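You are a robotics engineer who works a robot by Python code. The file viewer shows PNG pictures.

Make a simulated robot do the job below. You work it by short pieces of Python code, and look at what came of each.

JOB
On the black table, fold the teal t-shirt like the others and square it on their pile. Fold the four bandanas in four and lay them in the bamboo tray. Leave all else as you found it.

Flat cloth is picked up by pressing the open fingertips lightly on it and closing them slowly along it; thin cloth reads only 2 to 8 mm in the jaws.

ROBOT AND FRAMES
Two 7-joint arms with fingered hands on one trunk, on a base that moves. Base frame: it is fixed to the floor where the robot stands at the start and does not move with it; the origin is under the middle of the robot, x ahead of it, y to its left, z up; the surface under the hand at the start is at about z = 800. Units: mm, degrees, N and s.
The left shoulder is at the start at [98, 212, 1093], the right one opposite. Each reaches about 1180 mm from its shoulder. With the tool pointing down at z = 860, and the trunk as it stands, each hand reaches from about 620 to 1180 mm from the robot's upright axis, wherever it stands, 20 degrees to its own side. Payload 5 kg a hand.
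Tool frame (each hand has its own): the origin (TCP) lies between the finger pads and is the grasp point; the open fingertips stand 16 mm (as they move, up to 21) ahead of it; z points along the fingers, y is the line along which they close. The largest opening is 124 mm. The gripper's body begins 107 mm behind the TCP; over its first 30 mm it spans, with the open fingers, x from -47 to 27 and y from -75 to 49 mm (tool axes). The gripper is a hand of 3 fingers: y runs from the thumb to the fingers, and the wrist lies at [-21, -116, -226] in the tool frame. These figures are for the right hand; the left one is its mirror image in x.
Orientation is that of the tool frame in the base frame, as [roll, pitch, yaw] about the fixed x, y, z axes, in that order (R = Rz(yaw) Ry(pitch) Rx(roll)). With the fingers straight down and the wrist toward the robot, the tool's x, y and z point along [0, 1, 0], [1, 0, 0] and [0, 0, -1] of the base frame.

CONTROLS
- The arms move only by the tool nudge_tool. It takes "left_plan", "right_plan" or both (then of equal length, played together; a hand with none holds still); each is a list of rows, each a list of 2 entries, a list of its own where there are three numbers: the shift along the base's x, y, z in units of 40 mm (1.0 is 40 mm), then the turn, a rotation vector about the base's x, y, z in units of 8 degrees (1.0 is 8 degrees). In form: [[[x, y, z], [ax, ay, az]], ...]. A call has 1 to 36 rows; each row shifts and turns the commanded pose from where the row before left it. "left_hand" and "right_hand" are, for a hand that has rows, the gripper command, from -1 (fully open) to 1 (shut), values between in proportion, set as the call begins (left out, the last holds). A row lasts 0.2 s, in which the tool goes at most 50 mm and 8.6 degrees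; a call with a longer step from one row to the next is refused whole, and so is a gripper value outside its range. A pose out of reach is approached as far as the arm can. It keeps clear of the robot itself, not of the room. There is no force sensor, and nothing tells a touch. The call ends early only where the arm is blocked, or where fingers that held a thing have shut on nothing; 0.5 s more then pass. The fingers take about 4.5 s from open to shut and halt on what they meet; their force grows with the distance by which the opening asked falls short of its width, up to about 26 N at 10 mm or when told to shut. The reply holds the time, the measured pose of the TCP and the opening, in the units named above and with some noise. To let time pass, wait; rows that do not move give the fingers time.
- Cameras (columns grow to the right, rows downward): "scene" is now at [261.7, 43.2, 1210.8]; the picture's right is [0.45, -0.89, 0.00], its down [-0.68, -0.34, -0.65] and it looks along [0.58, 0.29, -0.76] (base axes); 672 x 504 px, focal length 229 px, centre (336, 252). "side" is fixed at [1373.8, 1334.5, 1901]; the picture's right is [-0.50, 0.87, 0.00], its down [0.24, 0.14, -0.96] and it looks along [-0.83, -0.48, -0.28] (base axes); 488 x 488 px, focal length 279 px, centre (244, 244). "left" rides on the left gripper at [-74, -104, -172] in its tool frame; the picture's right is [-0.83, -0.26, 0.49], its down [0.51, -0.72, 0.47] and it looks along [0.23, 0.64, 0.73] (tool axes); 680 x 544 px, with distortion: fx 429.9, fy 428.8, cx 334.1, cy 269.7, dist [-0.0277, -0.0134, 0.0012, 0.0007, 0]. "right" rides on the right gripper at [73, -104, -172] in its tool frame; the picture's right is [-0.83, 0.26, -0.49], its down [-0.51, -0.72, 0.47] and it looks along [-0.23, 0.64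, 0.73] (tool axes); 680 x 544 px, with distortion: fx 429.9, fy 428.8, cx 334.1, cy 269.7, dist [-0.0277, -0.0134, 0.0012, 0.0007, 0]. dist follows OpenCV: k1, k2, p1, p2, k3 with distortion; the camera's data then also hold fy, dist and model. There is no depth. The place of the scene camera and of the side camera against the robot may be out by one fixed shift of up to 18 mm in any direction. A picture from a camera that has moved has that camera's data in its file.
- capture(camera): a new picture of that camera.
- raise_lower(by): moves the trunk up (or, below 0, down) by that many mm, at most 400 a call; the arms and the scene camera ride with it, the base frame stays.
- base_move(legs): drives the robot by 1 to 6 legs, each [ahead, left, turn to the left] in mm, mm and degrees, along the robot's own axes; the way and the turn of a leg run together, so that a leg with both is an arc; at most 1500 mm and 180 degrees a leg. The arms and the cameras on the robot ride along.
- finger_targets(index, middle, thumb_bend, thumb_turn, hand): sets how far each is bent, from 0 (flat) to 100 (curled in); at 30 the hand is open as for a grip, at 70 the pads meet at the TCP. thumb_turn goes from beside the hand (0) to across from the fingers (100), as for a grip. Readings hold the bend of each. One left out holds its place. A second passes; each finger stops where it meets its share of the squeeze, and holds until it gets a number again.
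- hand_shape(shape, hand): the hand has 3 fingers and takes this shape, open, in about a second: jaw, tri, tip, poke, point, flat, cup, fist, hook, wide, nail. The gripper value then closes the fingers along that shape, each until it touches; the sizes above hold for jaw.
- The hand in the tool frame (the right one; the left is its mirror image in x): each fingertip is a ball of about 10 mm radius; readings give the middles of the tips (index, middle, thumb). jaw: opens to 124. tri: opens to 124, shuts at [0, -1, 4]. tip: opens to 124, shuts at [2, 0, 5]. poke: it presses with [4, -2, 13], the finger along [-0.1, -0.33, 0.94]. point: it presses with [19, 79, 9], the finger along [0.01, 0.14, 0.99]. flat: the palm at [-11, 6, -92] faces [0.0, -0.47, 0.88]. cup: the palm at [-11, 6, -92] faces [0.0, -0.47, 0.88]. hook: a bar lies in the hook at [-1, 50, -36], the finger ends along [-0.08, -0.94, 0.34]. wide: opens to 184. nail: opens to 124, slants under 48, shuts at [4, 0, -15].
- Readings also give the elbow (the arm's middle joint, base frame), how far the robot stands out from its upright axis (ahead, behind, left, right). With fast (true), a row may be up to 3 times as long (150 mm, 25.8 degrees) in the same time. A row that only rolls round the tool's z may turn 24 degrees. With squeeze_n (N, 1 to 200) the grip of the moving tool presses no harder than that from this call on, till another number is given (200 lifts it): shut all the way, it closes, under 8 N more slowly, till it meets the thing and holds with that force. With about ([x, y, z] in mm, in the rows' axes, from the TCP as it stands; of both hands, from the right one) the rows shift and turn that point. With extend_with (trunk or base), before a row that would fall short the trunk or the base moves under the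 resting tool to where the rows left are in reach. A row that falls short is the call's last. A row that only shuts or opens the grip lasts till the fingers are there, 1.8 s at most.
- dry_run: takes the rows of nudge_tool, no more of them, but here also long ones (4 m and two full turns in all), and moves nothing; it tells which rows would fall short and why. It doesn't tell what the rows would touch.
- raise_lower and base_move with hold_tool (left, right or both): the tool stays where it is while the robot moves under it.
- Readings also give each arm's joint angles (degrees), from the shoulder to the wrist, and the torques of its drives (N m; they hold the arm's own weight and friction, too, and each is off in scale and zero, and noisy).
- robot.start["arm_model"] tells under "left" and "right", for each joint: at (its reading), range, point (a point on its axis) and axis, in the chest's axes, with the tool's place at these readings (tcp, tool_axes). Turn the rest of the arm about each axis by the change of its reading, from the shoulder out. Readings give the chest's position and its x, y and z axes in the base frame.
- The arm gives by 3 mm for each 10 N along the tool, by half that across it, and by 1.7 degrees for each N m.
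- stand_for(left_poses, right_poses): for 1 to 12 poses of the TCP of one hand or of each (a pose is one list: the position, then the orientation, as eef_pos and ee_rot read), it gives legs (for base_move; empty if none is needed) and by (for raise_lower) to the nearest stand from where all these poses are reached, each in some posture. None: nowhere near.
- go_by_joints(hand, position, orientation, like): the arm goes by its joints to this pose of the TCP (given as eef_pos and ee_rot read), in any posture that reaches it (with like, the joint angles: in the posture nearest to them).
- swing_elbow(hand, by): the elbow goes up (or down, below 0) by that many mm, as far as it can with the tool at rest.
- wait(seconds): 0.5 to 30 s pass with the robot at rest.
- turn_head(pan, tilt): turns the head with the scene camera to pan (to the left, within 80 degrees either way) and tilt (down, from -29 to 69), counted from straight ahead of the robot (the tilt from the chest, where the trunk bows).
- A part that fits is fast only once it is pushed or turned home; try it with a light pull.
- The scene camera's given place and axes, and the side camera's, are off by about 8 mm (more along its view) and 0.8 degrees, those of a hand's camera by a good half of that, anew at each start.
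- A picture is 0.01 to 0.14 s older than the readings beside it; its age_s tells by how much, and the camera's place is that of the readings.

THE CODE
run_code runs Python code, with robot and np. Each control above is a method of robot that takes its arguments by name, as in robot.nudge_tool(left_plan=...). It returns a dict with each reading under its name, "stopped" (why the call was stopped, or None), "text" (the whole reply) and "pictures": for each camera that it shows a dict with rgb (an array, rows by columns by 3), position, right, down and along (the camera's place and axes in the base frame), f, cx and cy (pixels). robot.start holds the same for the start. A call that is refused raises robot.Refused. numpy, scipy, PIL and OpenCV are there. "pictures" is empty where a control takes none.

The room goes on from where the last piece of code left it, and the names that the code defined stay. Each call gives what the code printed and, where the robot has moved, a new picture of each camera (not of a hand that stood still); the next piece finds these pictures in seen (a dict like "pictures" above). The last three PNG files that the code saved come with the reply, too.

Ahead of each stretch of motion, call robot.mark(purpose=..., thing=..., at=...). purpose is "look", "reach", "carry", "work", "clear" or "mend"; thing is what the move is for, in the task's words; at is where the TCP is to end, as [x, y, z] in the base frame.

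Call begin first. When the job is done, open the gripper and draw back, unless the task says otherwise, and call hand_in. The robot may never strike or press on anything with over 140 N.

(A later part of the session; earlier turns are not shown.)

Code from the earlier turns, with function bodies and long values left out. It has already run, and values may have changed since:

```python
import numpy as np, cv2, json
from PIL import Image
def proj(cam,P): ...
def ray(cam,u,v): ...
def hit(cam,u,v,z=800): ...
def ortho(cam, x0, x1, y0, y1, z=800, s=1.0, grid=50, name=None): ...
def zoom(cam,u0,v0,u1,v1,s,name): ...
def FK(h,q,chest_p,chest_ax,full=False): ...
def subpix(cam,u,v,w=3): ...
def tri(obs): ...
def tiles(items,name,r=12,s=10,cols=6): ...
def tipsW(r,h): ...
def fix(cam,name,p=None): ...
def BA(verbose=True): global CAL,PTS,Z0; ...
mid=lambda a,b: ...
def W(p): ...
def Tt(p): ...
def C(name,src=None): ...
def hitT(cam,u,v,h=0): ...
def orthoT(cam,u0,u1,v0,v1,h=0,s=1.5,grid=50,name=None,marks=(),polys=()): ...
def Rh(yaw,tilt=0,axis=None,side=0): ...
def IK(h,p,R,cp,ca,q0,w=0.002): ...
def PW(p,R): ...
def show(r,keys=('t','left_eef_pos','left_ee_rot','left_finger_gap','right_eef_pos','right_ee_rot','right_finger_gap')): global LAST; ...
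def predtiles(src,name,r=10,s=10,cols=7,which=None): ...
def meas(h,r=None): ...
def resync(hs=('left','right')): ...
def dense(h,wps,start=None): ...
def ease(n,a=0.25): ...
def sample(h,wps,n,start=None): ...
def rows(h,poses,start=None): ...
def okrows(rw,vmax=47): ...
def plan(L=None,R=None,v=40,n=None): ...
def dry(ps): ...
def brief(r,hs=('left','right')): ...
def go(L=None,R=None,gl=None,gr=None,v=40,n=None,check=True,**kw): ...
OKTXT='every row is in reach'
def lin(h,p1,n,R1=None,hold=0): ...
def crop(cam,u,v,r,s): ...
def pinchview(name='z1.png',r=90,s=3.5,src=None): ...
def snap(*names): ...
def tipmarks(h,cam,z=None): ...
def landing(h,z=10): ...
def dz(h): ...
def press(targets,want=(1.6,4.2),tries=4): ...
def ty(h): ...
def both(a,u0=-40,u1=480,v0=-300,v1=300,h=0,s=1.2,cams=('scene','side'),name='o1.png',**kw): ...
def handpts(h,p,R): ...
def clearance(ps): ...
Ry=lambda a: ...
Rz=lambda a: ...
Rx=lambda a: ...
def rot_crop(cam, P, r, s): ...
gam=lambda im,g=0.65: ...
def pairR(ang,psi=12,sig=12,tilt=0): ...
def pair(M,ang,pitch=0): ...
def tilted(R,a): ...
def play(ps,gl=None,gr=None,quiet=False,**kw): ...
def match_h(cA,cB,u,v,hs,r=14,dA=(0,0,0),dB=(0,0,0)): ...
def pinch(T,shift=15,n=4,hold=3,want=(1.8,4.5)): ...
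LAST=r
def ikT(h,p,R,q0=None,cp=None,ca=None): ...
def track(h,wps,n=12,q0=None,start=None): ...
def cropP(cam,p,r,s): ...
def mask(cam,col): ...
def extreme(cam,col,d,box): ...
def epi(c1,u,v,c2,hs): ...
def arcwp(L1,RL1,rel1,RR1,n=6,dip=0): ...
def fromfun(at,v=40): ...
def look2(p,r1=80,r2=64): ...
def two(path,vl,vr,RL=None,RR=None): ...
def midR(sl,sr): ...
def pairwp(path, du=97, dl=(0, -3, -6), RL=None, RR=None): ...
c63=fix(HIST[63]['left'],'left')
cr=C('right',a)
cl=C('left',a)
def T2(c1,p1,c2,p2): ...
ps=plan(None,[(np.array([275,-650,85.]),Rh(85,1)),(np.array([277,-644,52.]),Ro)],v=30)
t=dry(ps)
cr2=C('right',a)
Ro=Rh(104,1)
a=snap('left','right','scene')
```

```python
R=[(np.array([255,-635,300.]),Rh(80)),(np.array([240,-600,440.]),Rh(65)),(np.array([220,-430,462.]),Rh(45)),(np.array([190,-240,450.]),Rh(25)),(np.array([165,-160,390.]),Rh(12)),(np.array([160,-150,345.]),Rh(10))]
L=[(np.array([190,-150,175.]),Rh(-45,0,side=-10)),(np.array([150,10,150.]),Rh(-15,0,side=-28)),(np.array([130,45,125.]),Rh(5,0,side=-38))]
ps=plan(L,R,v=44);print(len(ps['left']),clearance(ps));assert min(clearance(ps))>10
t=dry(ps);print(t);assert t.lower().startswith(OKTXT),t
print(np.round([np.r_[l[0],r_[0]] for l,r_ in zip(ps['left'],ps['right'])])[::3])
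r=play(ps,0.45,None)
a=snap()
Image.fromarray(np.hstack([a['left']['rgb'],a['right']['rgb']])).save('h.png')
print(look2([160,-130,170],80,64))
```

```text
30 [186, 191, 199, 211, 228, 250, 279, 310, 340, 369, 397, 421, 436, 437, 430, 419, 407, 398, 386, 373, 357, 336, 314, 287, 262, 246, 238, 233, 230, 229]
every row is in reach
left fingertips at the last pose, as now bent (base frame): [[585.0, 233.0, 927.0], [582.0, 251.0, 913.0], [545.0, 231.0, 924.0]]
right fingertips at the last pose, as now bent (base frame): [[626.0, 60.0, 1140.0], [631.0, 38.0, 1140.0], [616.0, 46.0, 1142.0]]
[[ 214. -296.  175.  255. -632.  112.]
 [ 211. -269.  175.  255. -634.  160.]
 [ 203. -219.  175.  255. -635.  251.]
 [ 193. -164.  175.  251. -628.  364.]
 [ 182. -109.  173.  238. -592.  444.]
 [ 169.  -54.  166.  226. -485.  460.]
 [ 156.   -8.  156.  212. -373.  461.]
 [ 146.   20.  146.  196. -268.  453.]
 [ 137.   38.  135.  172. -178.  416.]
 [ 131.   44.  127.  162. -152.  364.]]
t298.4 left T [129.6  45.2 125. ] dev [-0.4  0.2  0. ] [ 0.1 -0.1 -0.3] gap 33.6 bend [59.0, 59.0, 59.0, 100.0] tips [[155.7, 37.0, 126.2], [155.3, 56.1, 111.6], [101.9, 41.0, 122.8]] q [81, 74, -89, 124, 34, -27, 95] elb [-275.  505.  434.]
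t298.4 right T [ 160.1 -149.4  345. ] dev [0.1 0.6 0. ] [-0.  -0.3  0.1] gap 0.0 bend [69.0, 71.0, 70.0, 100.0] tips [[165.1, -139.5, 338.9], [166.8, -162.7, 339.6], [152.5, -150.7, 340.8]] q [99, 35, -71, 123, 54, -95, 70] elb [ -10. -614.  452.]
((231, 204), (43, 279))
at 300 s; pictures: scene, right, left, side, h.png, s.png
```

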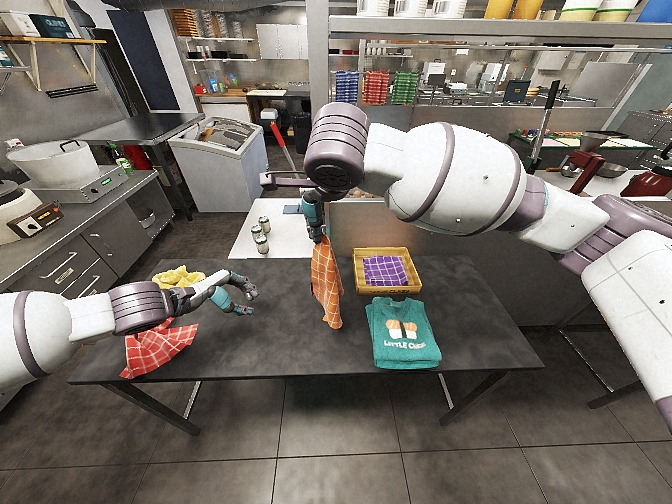

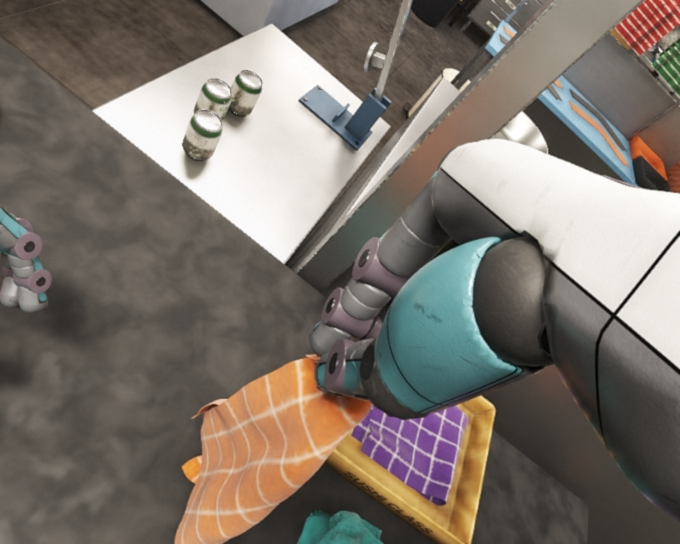

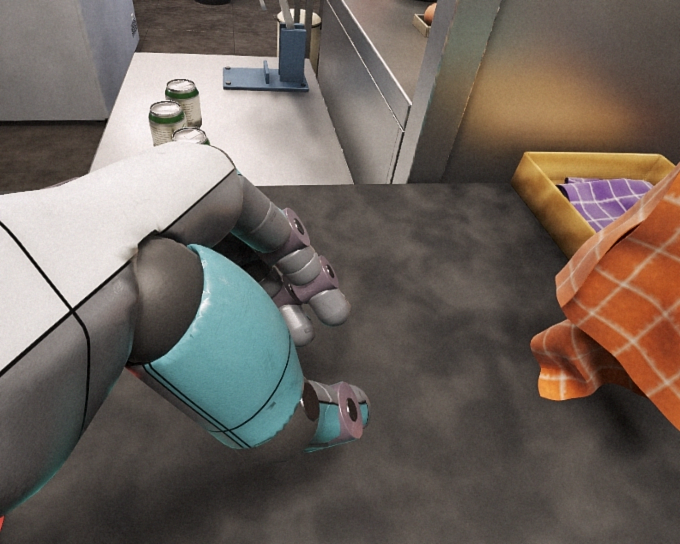

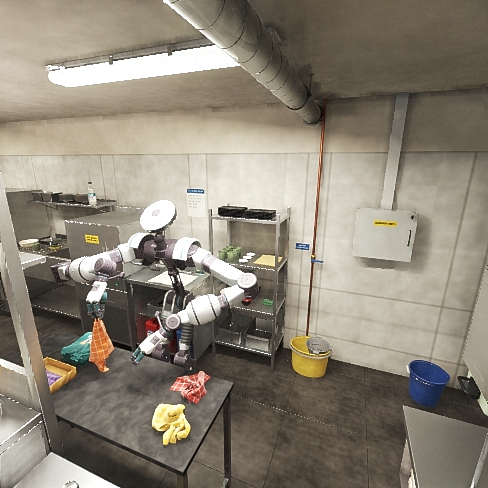

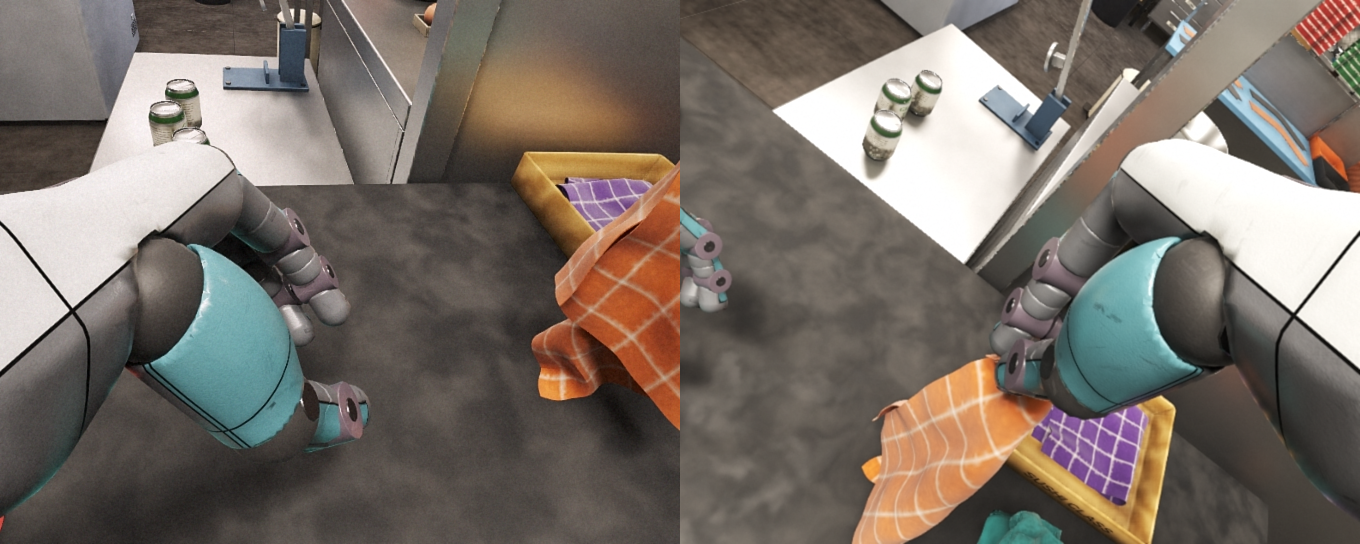

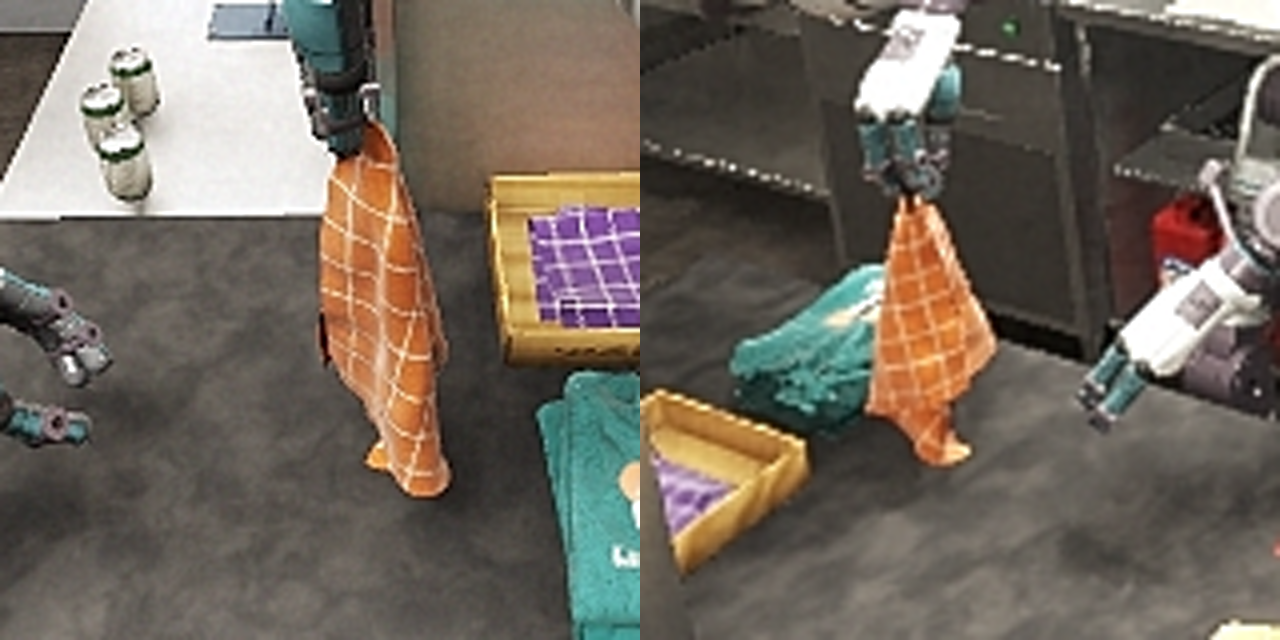

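```python
a=snap()
cl,cr,cs,cd=[C(n,a) for n in('left','right','scene','side')]
Image.fromarray(np.hstack([crop(cl,600,290,100,4),crop(cr,250,440,100,4)])).save('h.png')
Image.fromarray(np.hstack([crop(cs,325,285,50,8),crop(cd,100,345,32,12.5)])).save('s.png')
```

```text
at 300 s; pictures: h.png, s.png
```

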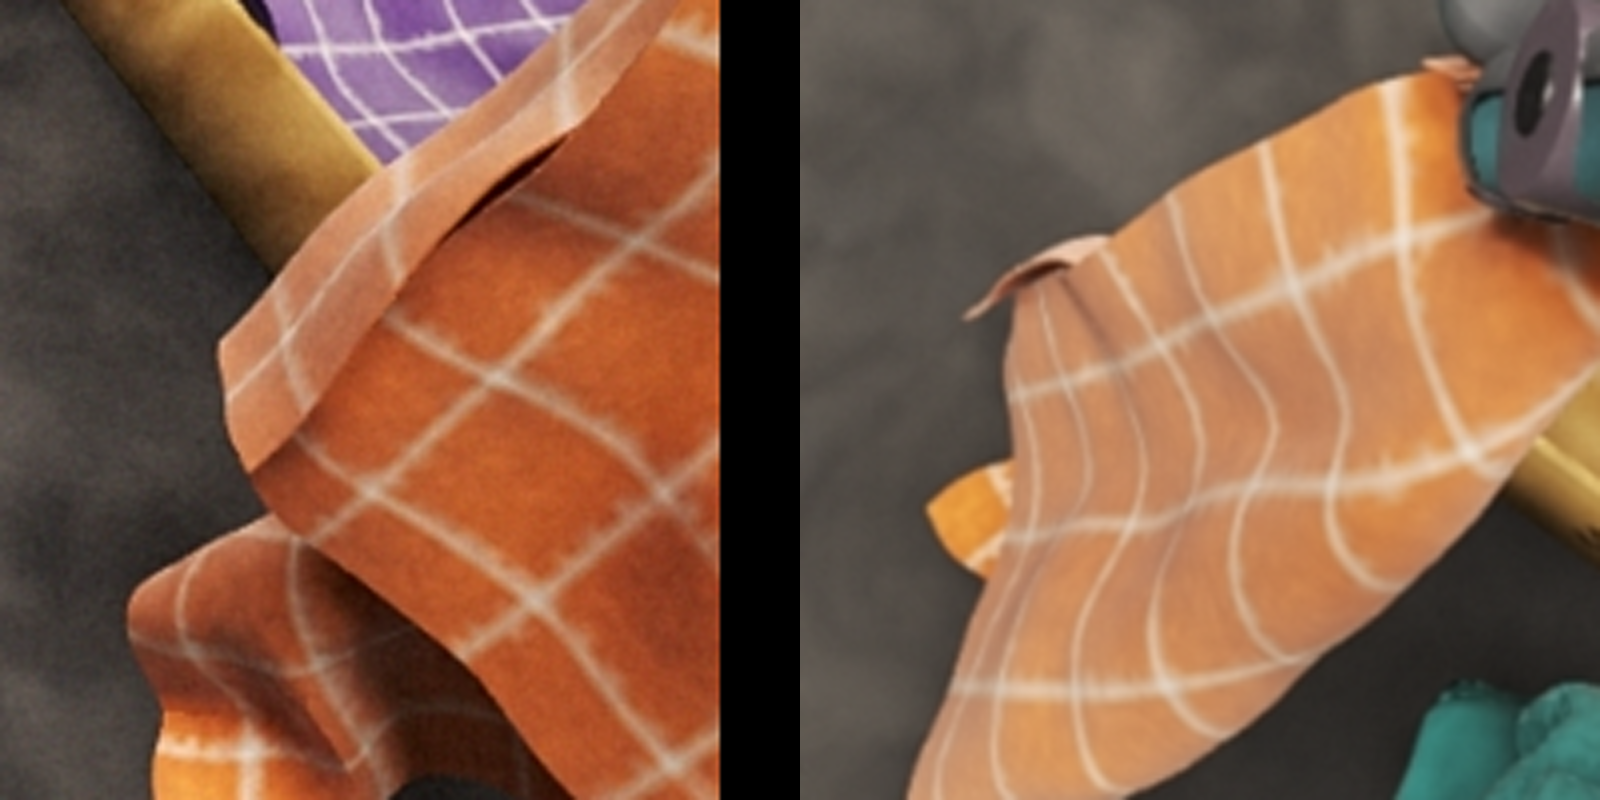

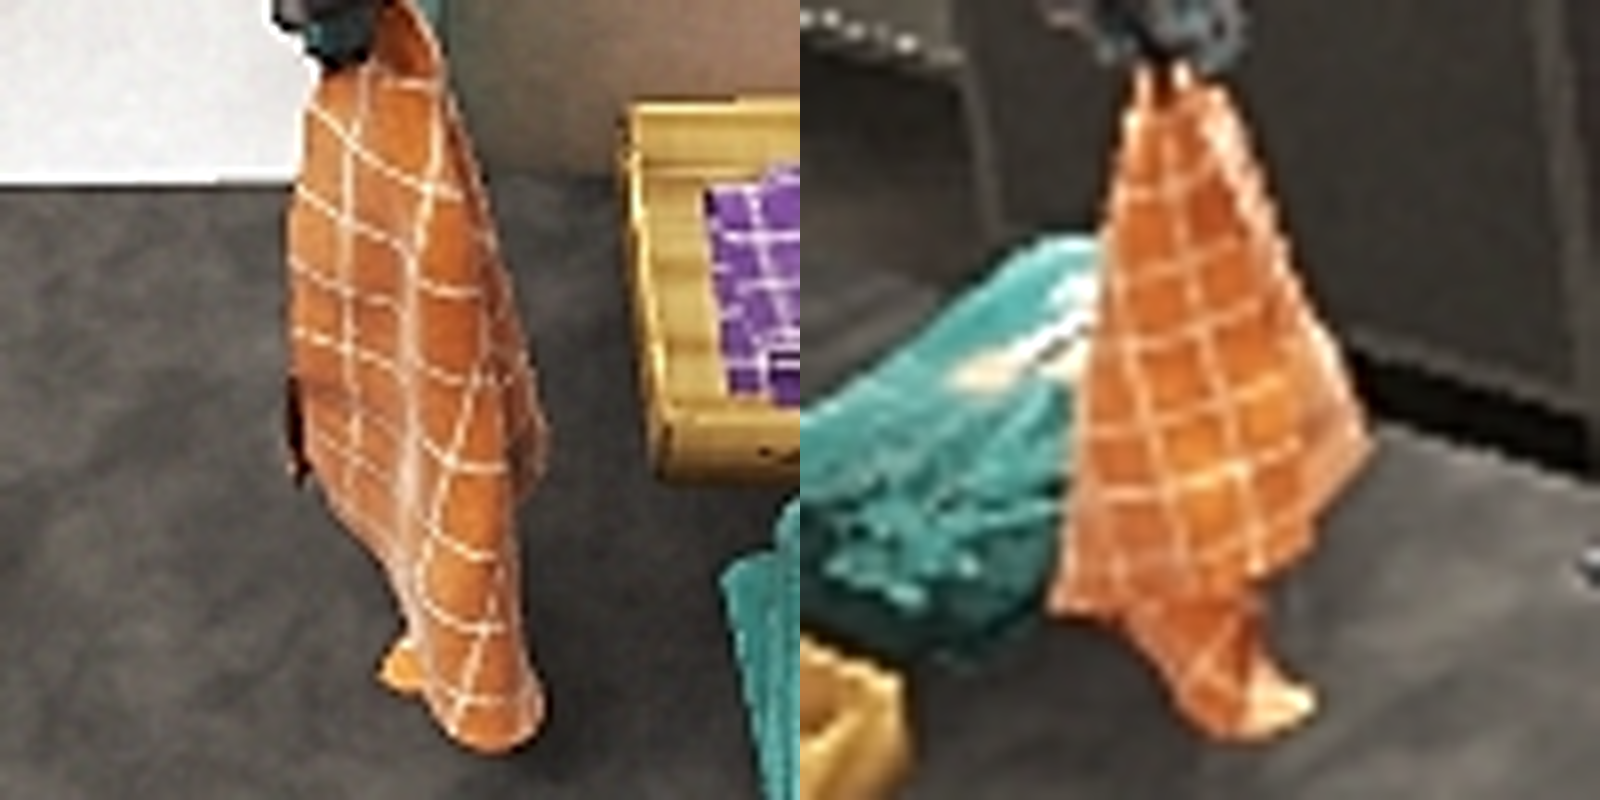

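```python
print('F tip',T2(cl,(562.5,308),cr,(191.5,420.5)))
print('F bottom far',[(h,(np.array(q)-[150,340])*4+[800,0],P) for h,q,P in epi(cl,555,276,cr,(50,60,70,80,90))])
print('F edge up',[(h,(np.array(q)-[150,340])*4+[800,0],P) for h,q,P in epi(cl,600,265,cr,(110,120,130,140))])
print('N bottom',[(h,(np.array(q)-[150,340])*4+[800,0],P) for h,q,P in epi(cl,575,324,cr,(50,60,70,80,90))])
print('N bottom2',[(h,(np.array(q)-[150,340])*4+[800,0],P) for h,q,P in epi(cl,616,354,cr,(50,60,70,80,90))])
```

```text
F tip (array([ 169., -128.,   99.]), [0.1, 0.1])
F bottom far [(50, array([1260.,  272.]), [240.0, -192.0, 50.0]), (60, array([1228.,  268.]), [232.0, -181.0, 60.0]), (70, array([1192.,  264.]), [223.0, -171.0, 70.0]), (80, array([1156.,  260.]), [214.0, -160.0, 80.0]), (90, array([1116.,  252.]), [206.0, -149.0, 90.0])]
F edge up [(110, array([1196.,  316.]), [197.0, -172.0, 110.0]), (120, array([1148.,  308.]), [188.0, -159.0, 120.0]), (130, array([1092.,  300.]), [179.0, -146.0, 130.0]), (140, array([1032.,  292.]), [170.0, -133.0, 140.0])]
N bottom [(50, array([1124.,  416.]), [187.0, -180.0, 50.0]), (60, array([1088.,  408.]), [181.0, -170.0, 60.0]), (70, array([1052.,  404.]), [174.0, -160.0, 70.0]), (80, array([1012.,  396.]), [168.0, -149.0, 80.0]), (90, array([972., 388.]), [161.0, -139.0, 90.0])]
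N bottom2 [(50, array([1116.,  568.]), [156.0, -199.0, 50.0]), (60, array([1080.,  560.]), [151.0, -188.0, 60.0]), (70, array([1040.,  552.]), [145.0, -177.0, 70.0]), (80, array([1000.,  540.]), [140.0, -166.0, 80.0]), (90, array([960., 532.]), [135.0, -155.0, 90.0])]
at 300 s; pictures: none, as the robot has not moved
```

```python
ps=plan([(np.array([160,10,135.]),Rh(-8,0,side=-40))],[(np.array([165,-165,350.]),Rh(-45))],v=30)
print(len(ps['left']),clearance(ps));t=dry(ps);assert t.lower().startswith(OKTXT),t
robot.mark(purpose='reach',thing='orange bandana, hanging corner',at=list(W(np.array([185,-150,105.]))))
r=play(ps)
a=snap();a=snap()
cl,cr,cs,cd=[C(n,a) for n in('left','right','scene','side')]
Image.fromarray(np.hstack([crop(cl,560,300,130,3),crop(cr,250,420,130,3)])).save('h.png')
Image.fromarray(np.hstack([crop(cs,325,285,50,8),crop(cd,100,345,32,12.5)])).save('s.png')
```

```text
9 [228, 221, 214, 209, 205, 203, 199, 196, 195]
t302.4 left T [159.9  10.5 135.3] dev [-0.1  0.5  0.3] [ 0.2 -0.1  0.1] gap 33.6 bend [59.0, 59.0, 59.0, 100.0] tips [[183.6, -3.2, 136.9], [187.3, 15.0, 121.6], [132.0, 12.3, 133.2]] q [96, 68, -103, 116, 65, -18, 64] elb [-216.  486.  457.]
t302.4 right T [ 164.9 -164.3  349.3] dev [-0.1  0.7 -0.7] [-0.3 -0.1 -0.1] gap 0.0 bend [69.0, 71.0, 70.0, 100.0] tips [[175.9, -162.8, 343.2], [157.1, -176.2, 343.1], [160.0, -159.5, 345.2]] q [118, 25, -92, 114, 70, -114, 129] elb [  26. -537.  581.]
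at 303 s; pictures: scene, right, left, side, h.png, s.png
```

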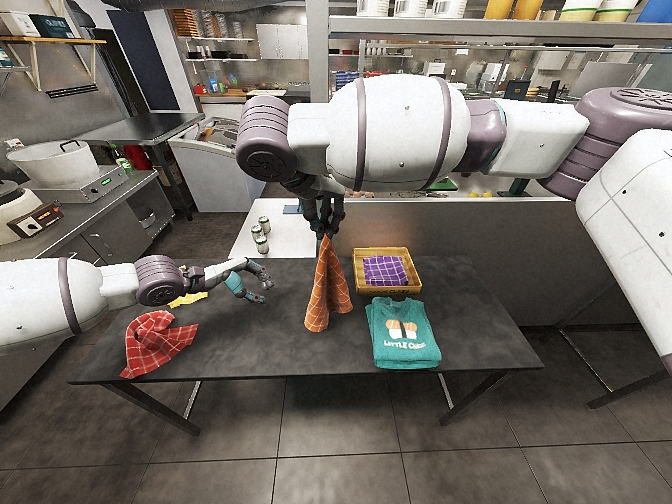

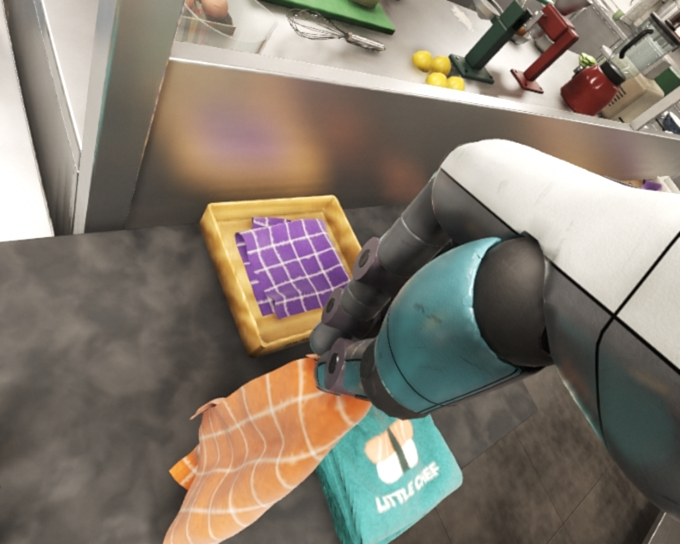

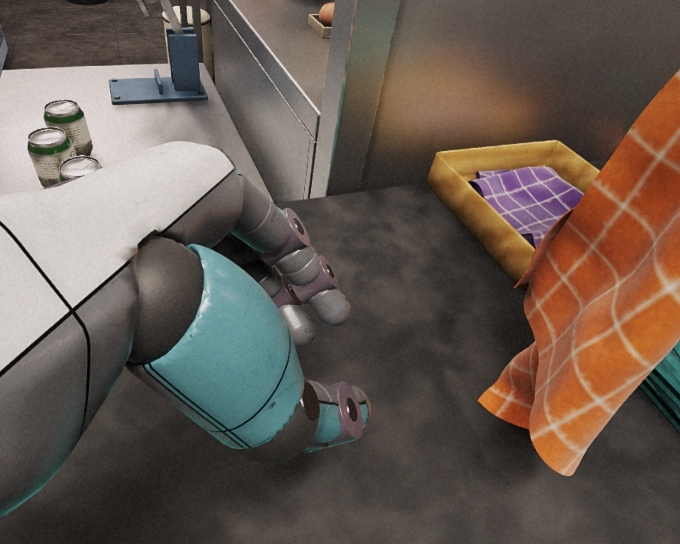

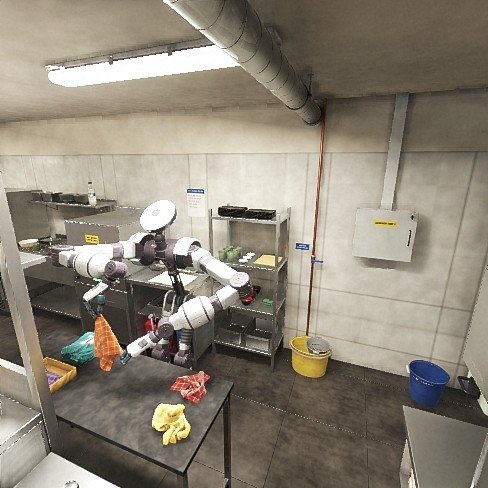

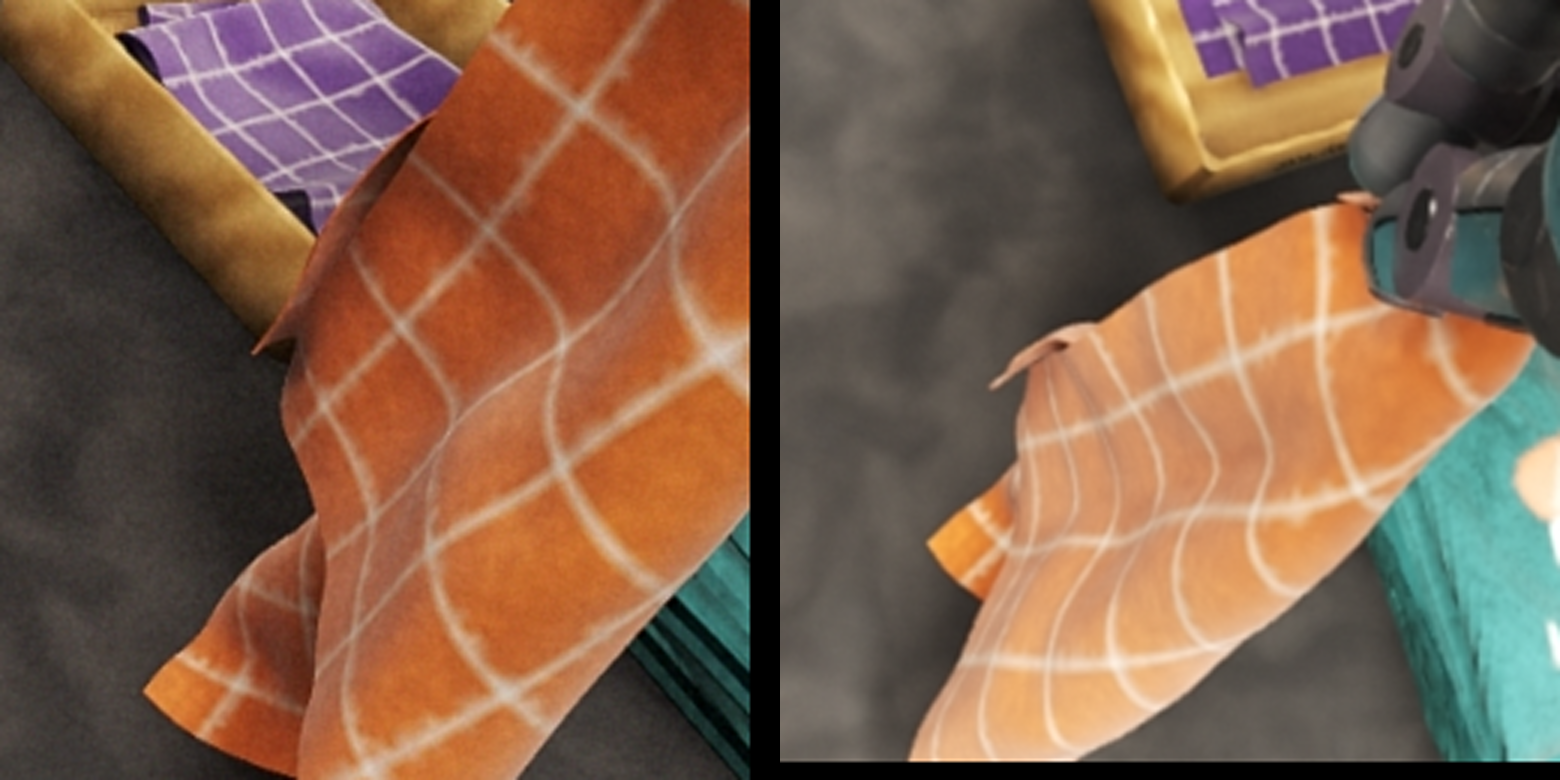

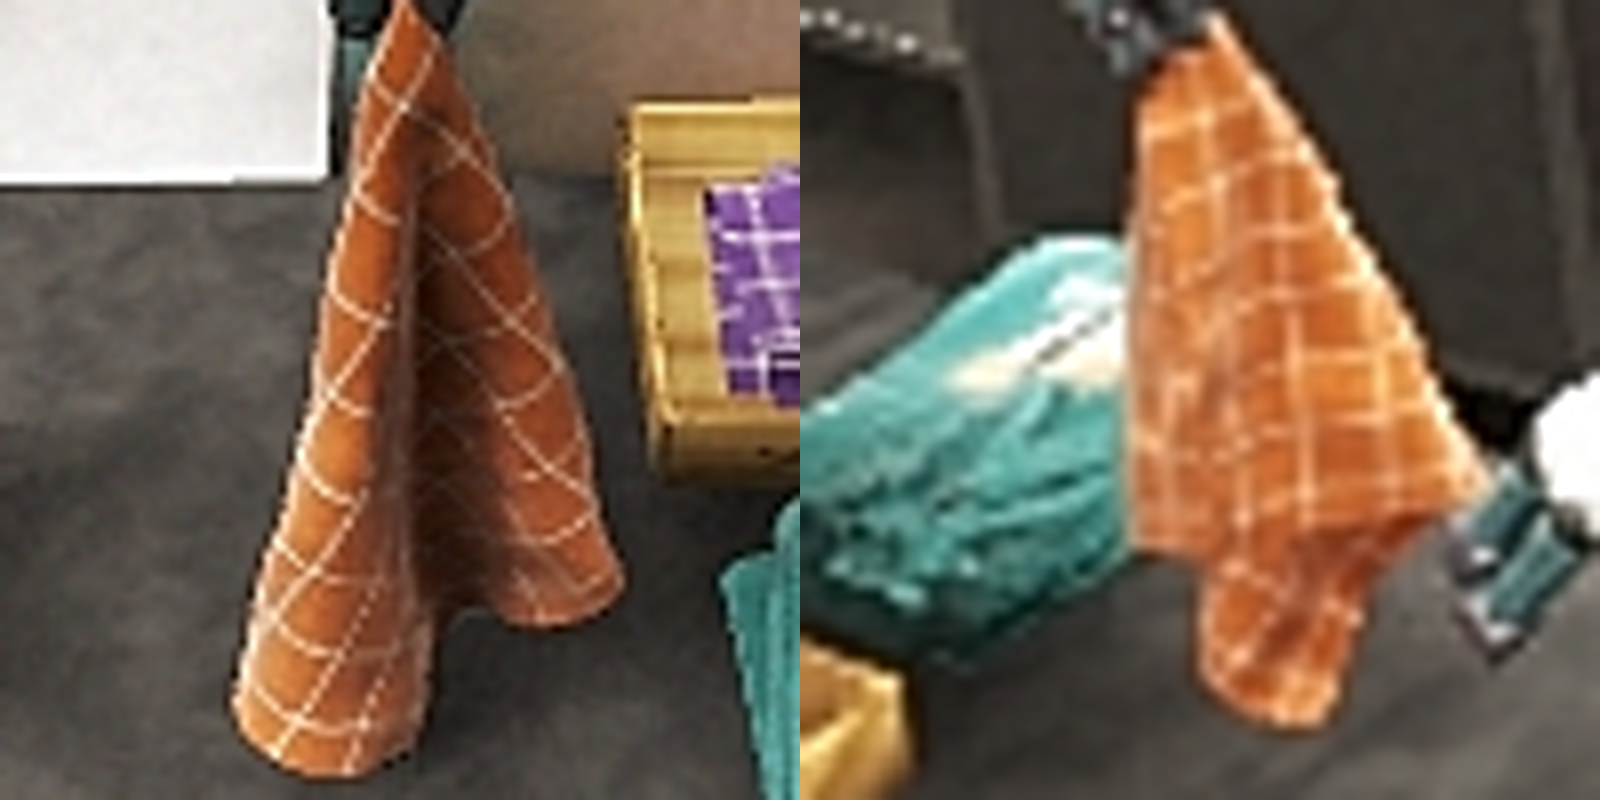

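```python
print('F tip',T2(cl,(514.3,288),cr,(190,419.5)))
def E(name,p,hs): print(name,[(h,((np.array(q)-[120,290])*3+[780,0]).tolist(),P) for h,q,P in epi(cl,*p,cr,hs)])
E('F edge 1',(535,250),(110,120,130,140))
E('F edge 2',(573,210),(140,150,160,170))
E('N cross(325,403)',(538.3,304.3),(80,90,100,110))
E('N cross(402,328)',(564,279.3),(110,120,130,140))
E('N cross(372,518)',(554,342.7),(80,90,100,110))
E('N cross(430,553)',(573.3,354.3),(90,100,110,120,130))
print('C',T2(cl,(478,400.5),cr,(169,470.5)))
```

```text
F tip (array([ 191., -157.,  105.]), [0.8, 0.8])
F edge 1 [(110, [1086.0, 258.0], [218.0, -197.0, 110.0]), (120, [1065.0, 285.0], [210.0, -184.0, 120.0]), (130, [1041.0, 315.0], [202.0, -170.0, 130.0]), (140, [1014.0, 348.0], [195.0, -157.0, 140.0])]
F edge 2 [(140, [1188.0, 180.0], [226.0, -226.0, 140.0]), (150, [1161.0, 213.0], [216.0, -209.0, 150.0]), (160, [1131.0, 249.0], [207.0, -192.0, 160.0]), (170, [1098.0, 291.0], [198.0, -174.0, 170.0])]
N cross(325,403) [(80, [1077.0, 375.0], [186.0, -192.0, 80.0]), (90, [1059.0, 399.0], [181.0, -181.0, 90.0]), (100, [1038.0, 420.0], [176.0, -169.0, 100.0]), (110, [1017.0, 447.0], [170.0, -158.0, 110.0])]
N cross(402,328) [(110, [1122.0, 354.0], [185.0, -198.0, 110.0]), (120, [1101.0, 381.0], [179.0, -184.0, 120.0]), (130, [1074.0, 411.0], [173.0, -171.0, 130.0]), (140, [1047.0, 444.0], [167.0, -157.0, 140.0])]
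N cross(372,518) [(80, [1071.0, 495.0], [152.0, -178.0, 80.0]), (90, [1050.0, 516.0], [148.0, -167.0, 90.0]), (100, [1032.0, 540.0], [145.0, -156.0, 100.0]), (110, [1008.0, 567.0], [141.0, -145.0, 110.0])]
N cross(430,553) [(90, [1086.0, 546.0], [136.0, -174.0, 90.0]), (100, [1065.0, 570.0], [133.0, -163.0, 100.0]), (110, [1044.0, 594.0], [129.0, -152.0, 110.0]), (120, [1020.0, 621.0], [126.0, -141.0, 120.0]), (130, [993.0, 651.0], [123.0, -129.0, 130.0])]
C (array([ 158., -151.,   -3.]), [0.4, 0.4])
at 303 s; pictures: none, as the robot has not moved
```

```python
Rg=Rh(-6,0,side=-40)
r=go([(np.array([192,-80,130.]),Rg),(np.array([203,-133,124.]),Rg)],None,gl=0.64,v=28)
a=snap('left','right');cl2,cr2=C('left',a),C('right',a)
Image.fromarray(np.hstack([crop(cl2,390,350,100,4),crop(cr2,180,410,66,6.06)[:800,:800]])).save('h.png')
```

```text
t304.6 left T [ 202.9 -132.3  124.4] dev [-0.1  0.7  0.4] [0.2 0.1 0. ] gap 21.0 bend [63.0, 63.0, 64.0, 100.0] tips [[223.9, -143.2, 125.5], [225.0, -125.2, 109.5], [181.6, -132.0, 121.2]] q [86, 52, -90, 112, 43, -30, 87] elb [-121.  408.  384.]
at 305 s; pictures: scene, left, side, h.png
```

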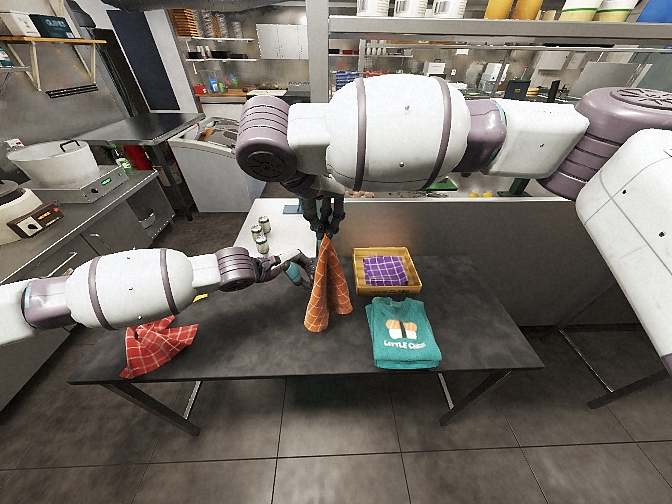

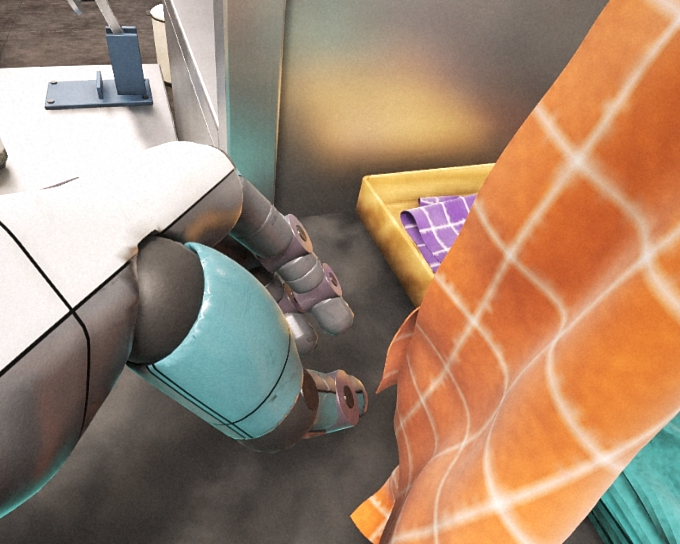

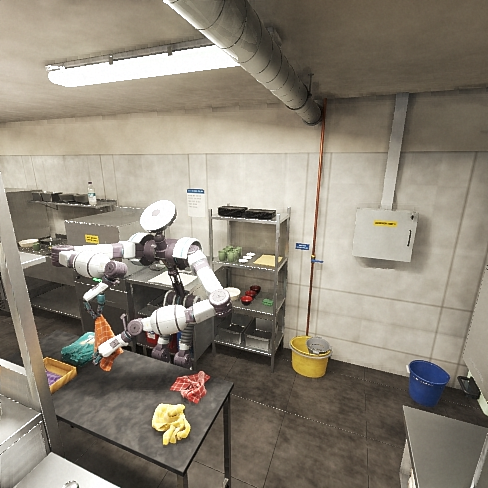

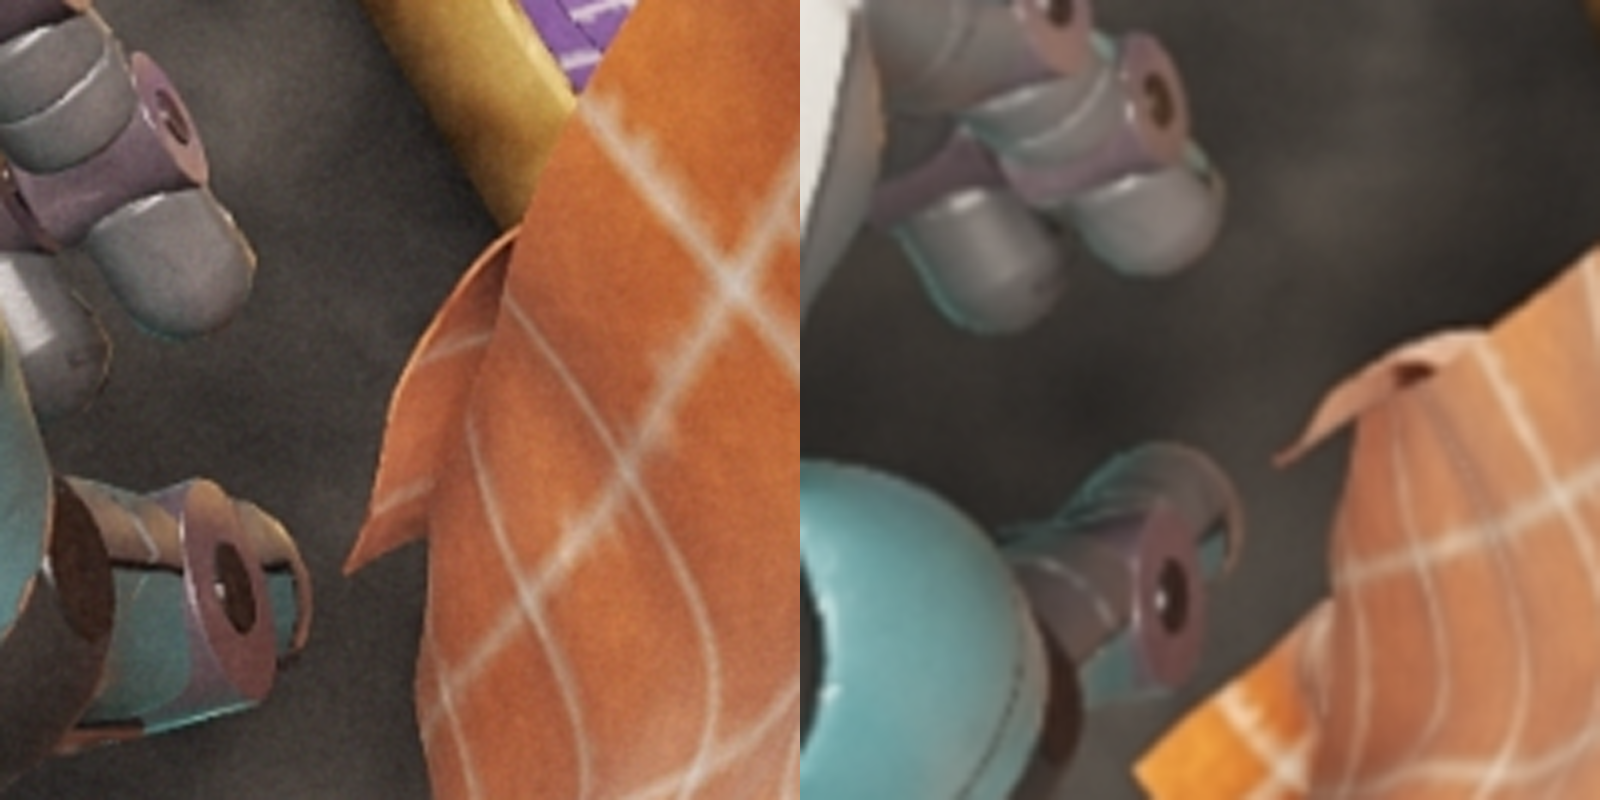

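```python
print('tip LL',T2(cl,(514.3,288),cl2,(376.3,393.5)),'tip LR',T2(cl2,(376.3,393.5),cr2,(192.4,420.7)))
p,R=meas('left');tips=p+np.array(LAST['left_fingertips'])@R.T
obs=np.array([(1150,200),(985,255),(1165,512)],float);obs=(obs-[800,0])/6.06+[114,344]
for t_,o in zip(tips,obs): print(t_.round(1),hitT(cr2,*o,t_[2]+8).round(1))
print('tip by right at h113',hitT(cr2,192.4,420.7,113).round(1),'edge',hitT(cr2,114+(1350-800)/6.06,344+385/6.06,135).round(1))
```

```text
tip LL (array([ 190., -157.,  104.]), [2.1, 2.1]) tip LR (array([ 189., -160.,  100.]), [0.6, 0.6])
[ 223.9 -143.2  125.5] [ 226.7 -145.3  133.5]
[ 225.  -125.2  109.5] [ 229.4 -125.5  117.5]
[ 181.6 -132.   121.2] [ 185.  -135.7  129.2]
tip by right at h113 [ 187.3 -156.4  113. ] edge [ 191.9 -163.4  135. ]
at 305 s; pictures: none, as the robot has not moved
```

```python
r=go([(np.array([199,-146,122.]),None),(np.array([199,-173,119.]),None)],None,v=12)
a=snap('left','right');cl2,cr2=C('left',a),C('right',a)
Image.fromarray(np.hstack([crop(cl2,370,360,100,4),crop(cr2,200,410,66,6.06)[:800,:800]])).save('h.png')
```

```text
t305.8 left T [ 199.2 -172.2  119.5] dev [0.2 0.8 0.5] [ 0.2  0.3 -0.1] gap 21.0 bend [63.0, 63.0, 64.0, 100.0] tips [[220.2, -183.2, 120.5], [221.2, -165.1, 104.5], [177.9, -171.9, 116.3]] q [84, 48, -89, 112, 39, -34, 92] elb [-103.  384.  365.]
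at 306 s; pictures: scene, left, side, h.png
```

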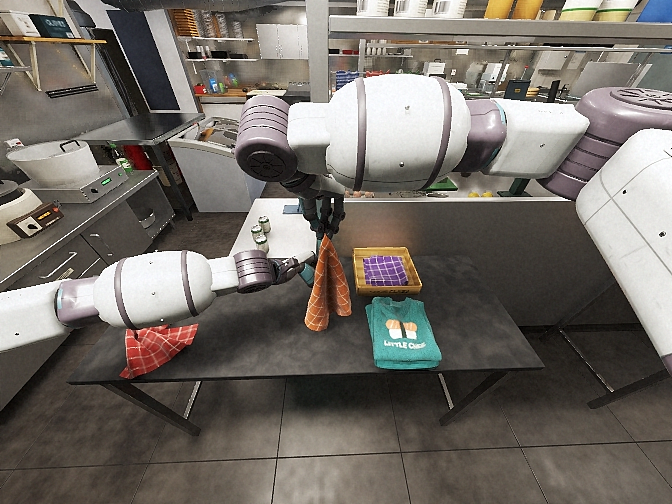

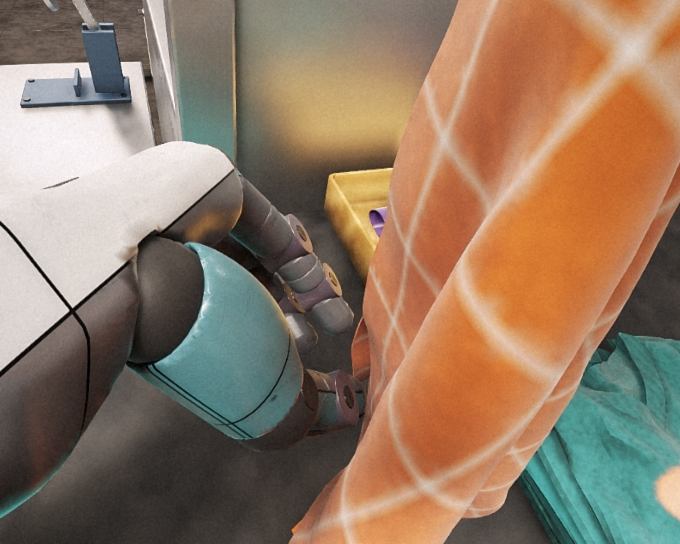

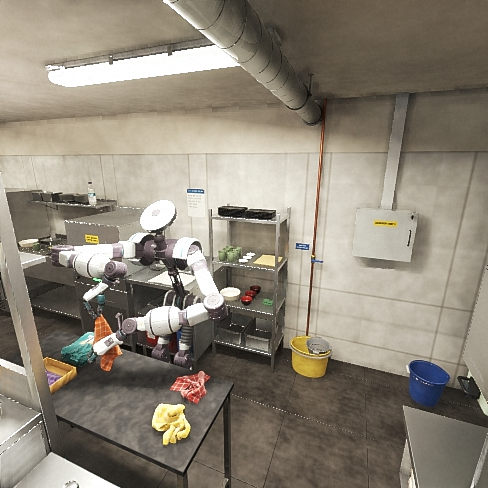

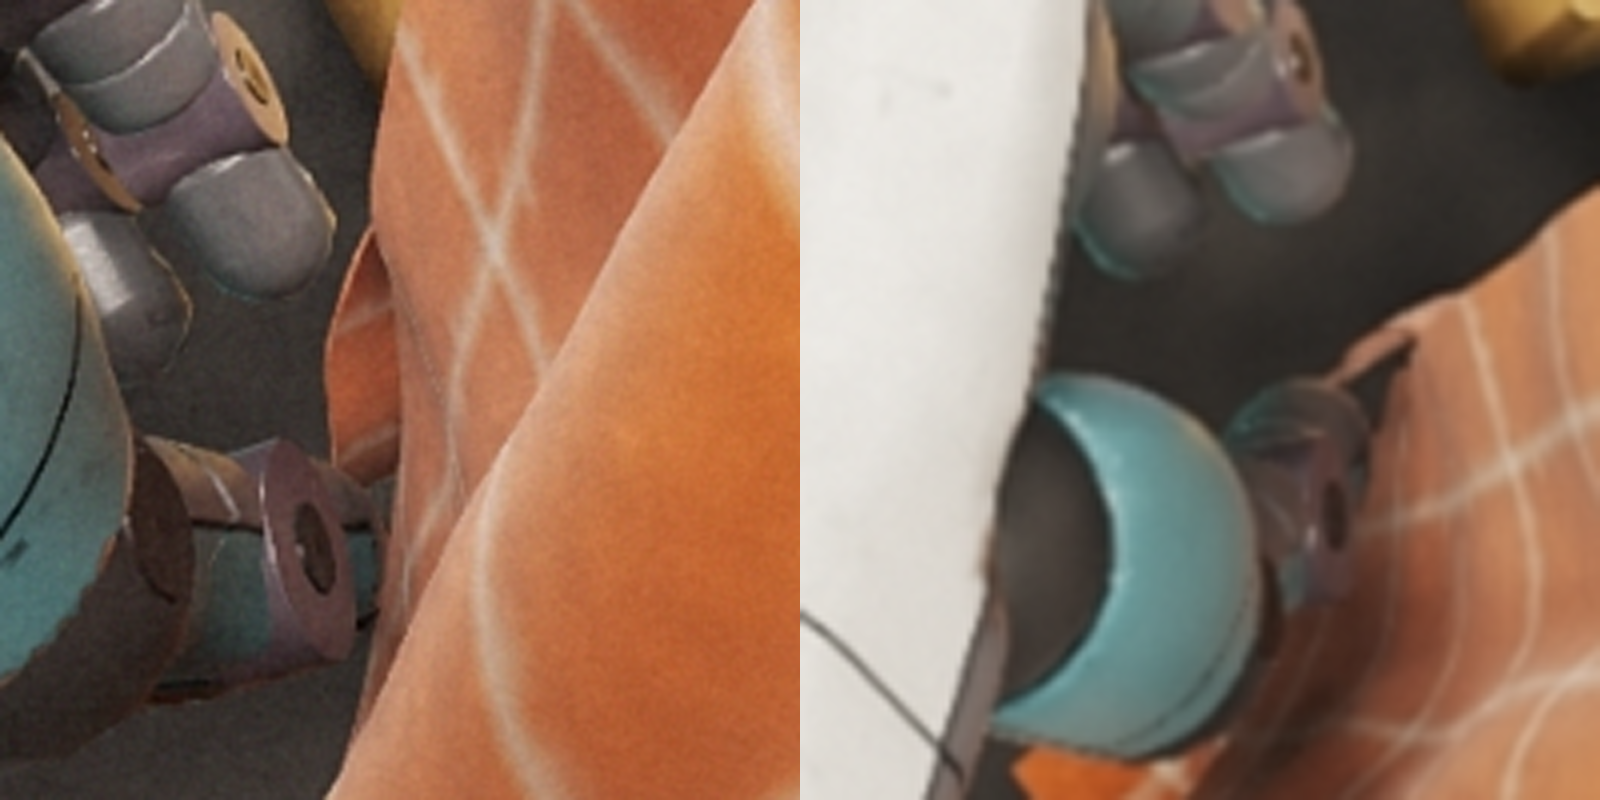

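```python
Rg2=Rh(-24,0,side=-40)
ps={'left':lin('left',np.array([190,-178,116.]),4,R1=Rg2,hold=2)}
r=play(ps,1,None)
a=snap('left','right');cl2,cr2=C('left',a),C('right',a)
Image.fromarray(np.hstack([crop(cl2,370,360,100,4),crop(cr2,220,410,66,6.06)[:800,:800]])).save('h.png')
```

```text
t307.6 left T [ 190.1 -177.6  116.3] dev [0.1 0.4 0.3] [ 0.1 -0.1  0. ] gap 0.0 bend [71.0, 72.0, 70.0, 100.0] tips [[187.7, -191.7, 120.6], [194.3, -169.6, 102.5], [187.0, -178.3, 113.6]] q [103, 44, -112, 105, 78, -14, 54] elb [-56. 363. 460.]
at 308 s; pictures: scene, left, side, h.png
```

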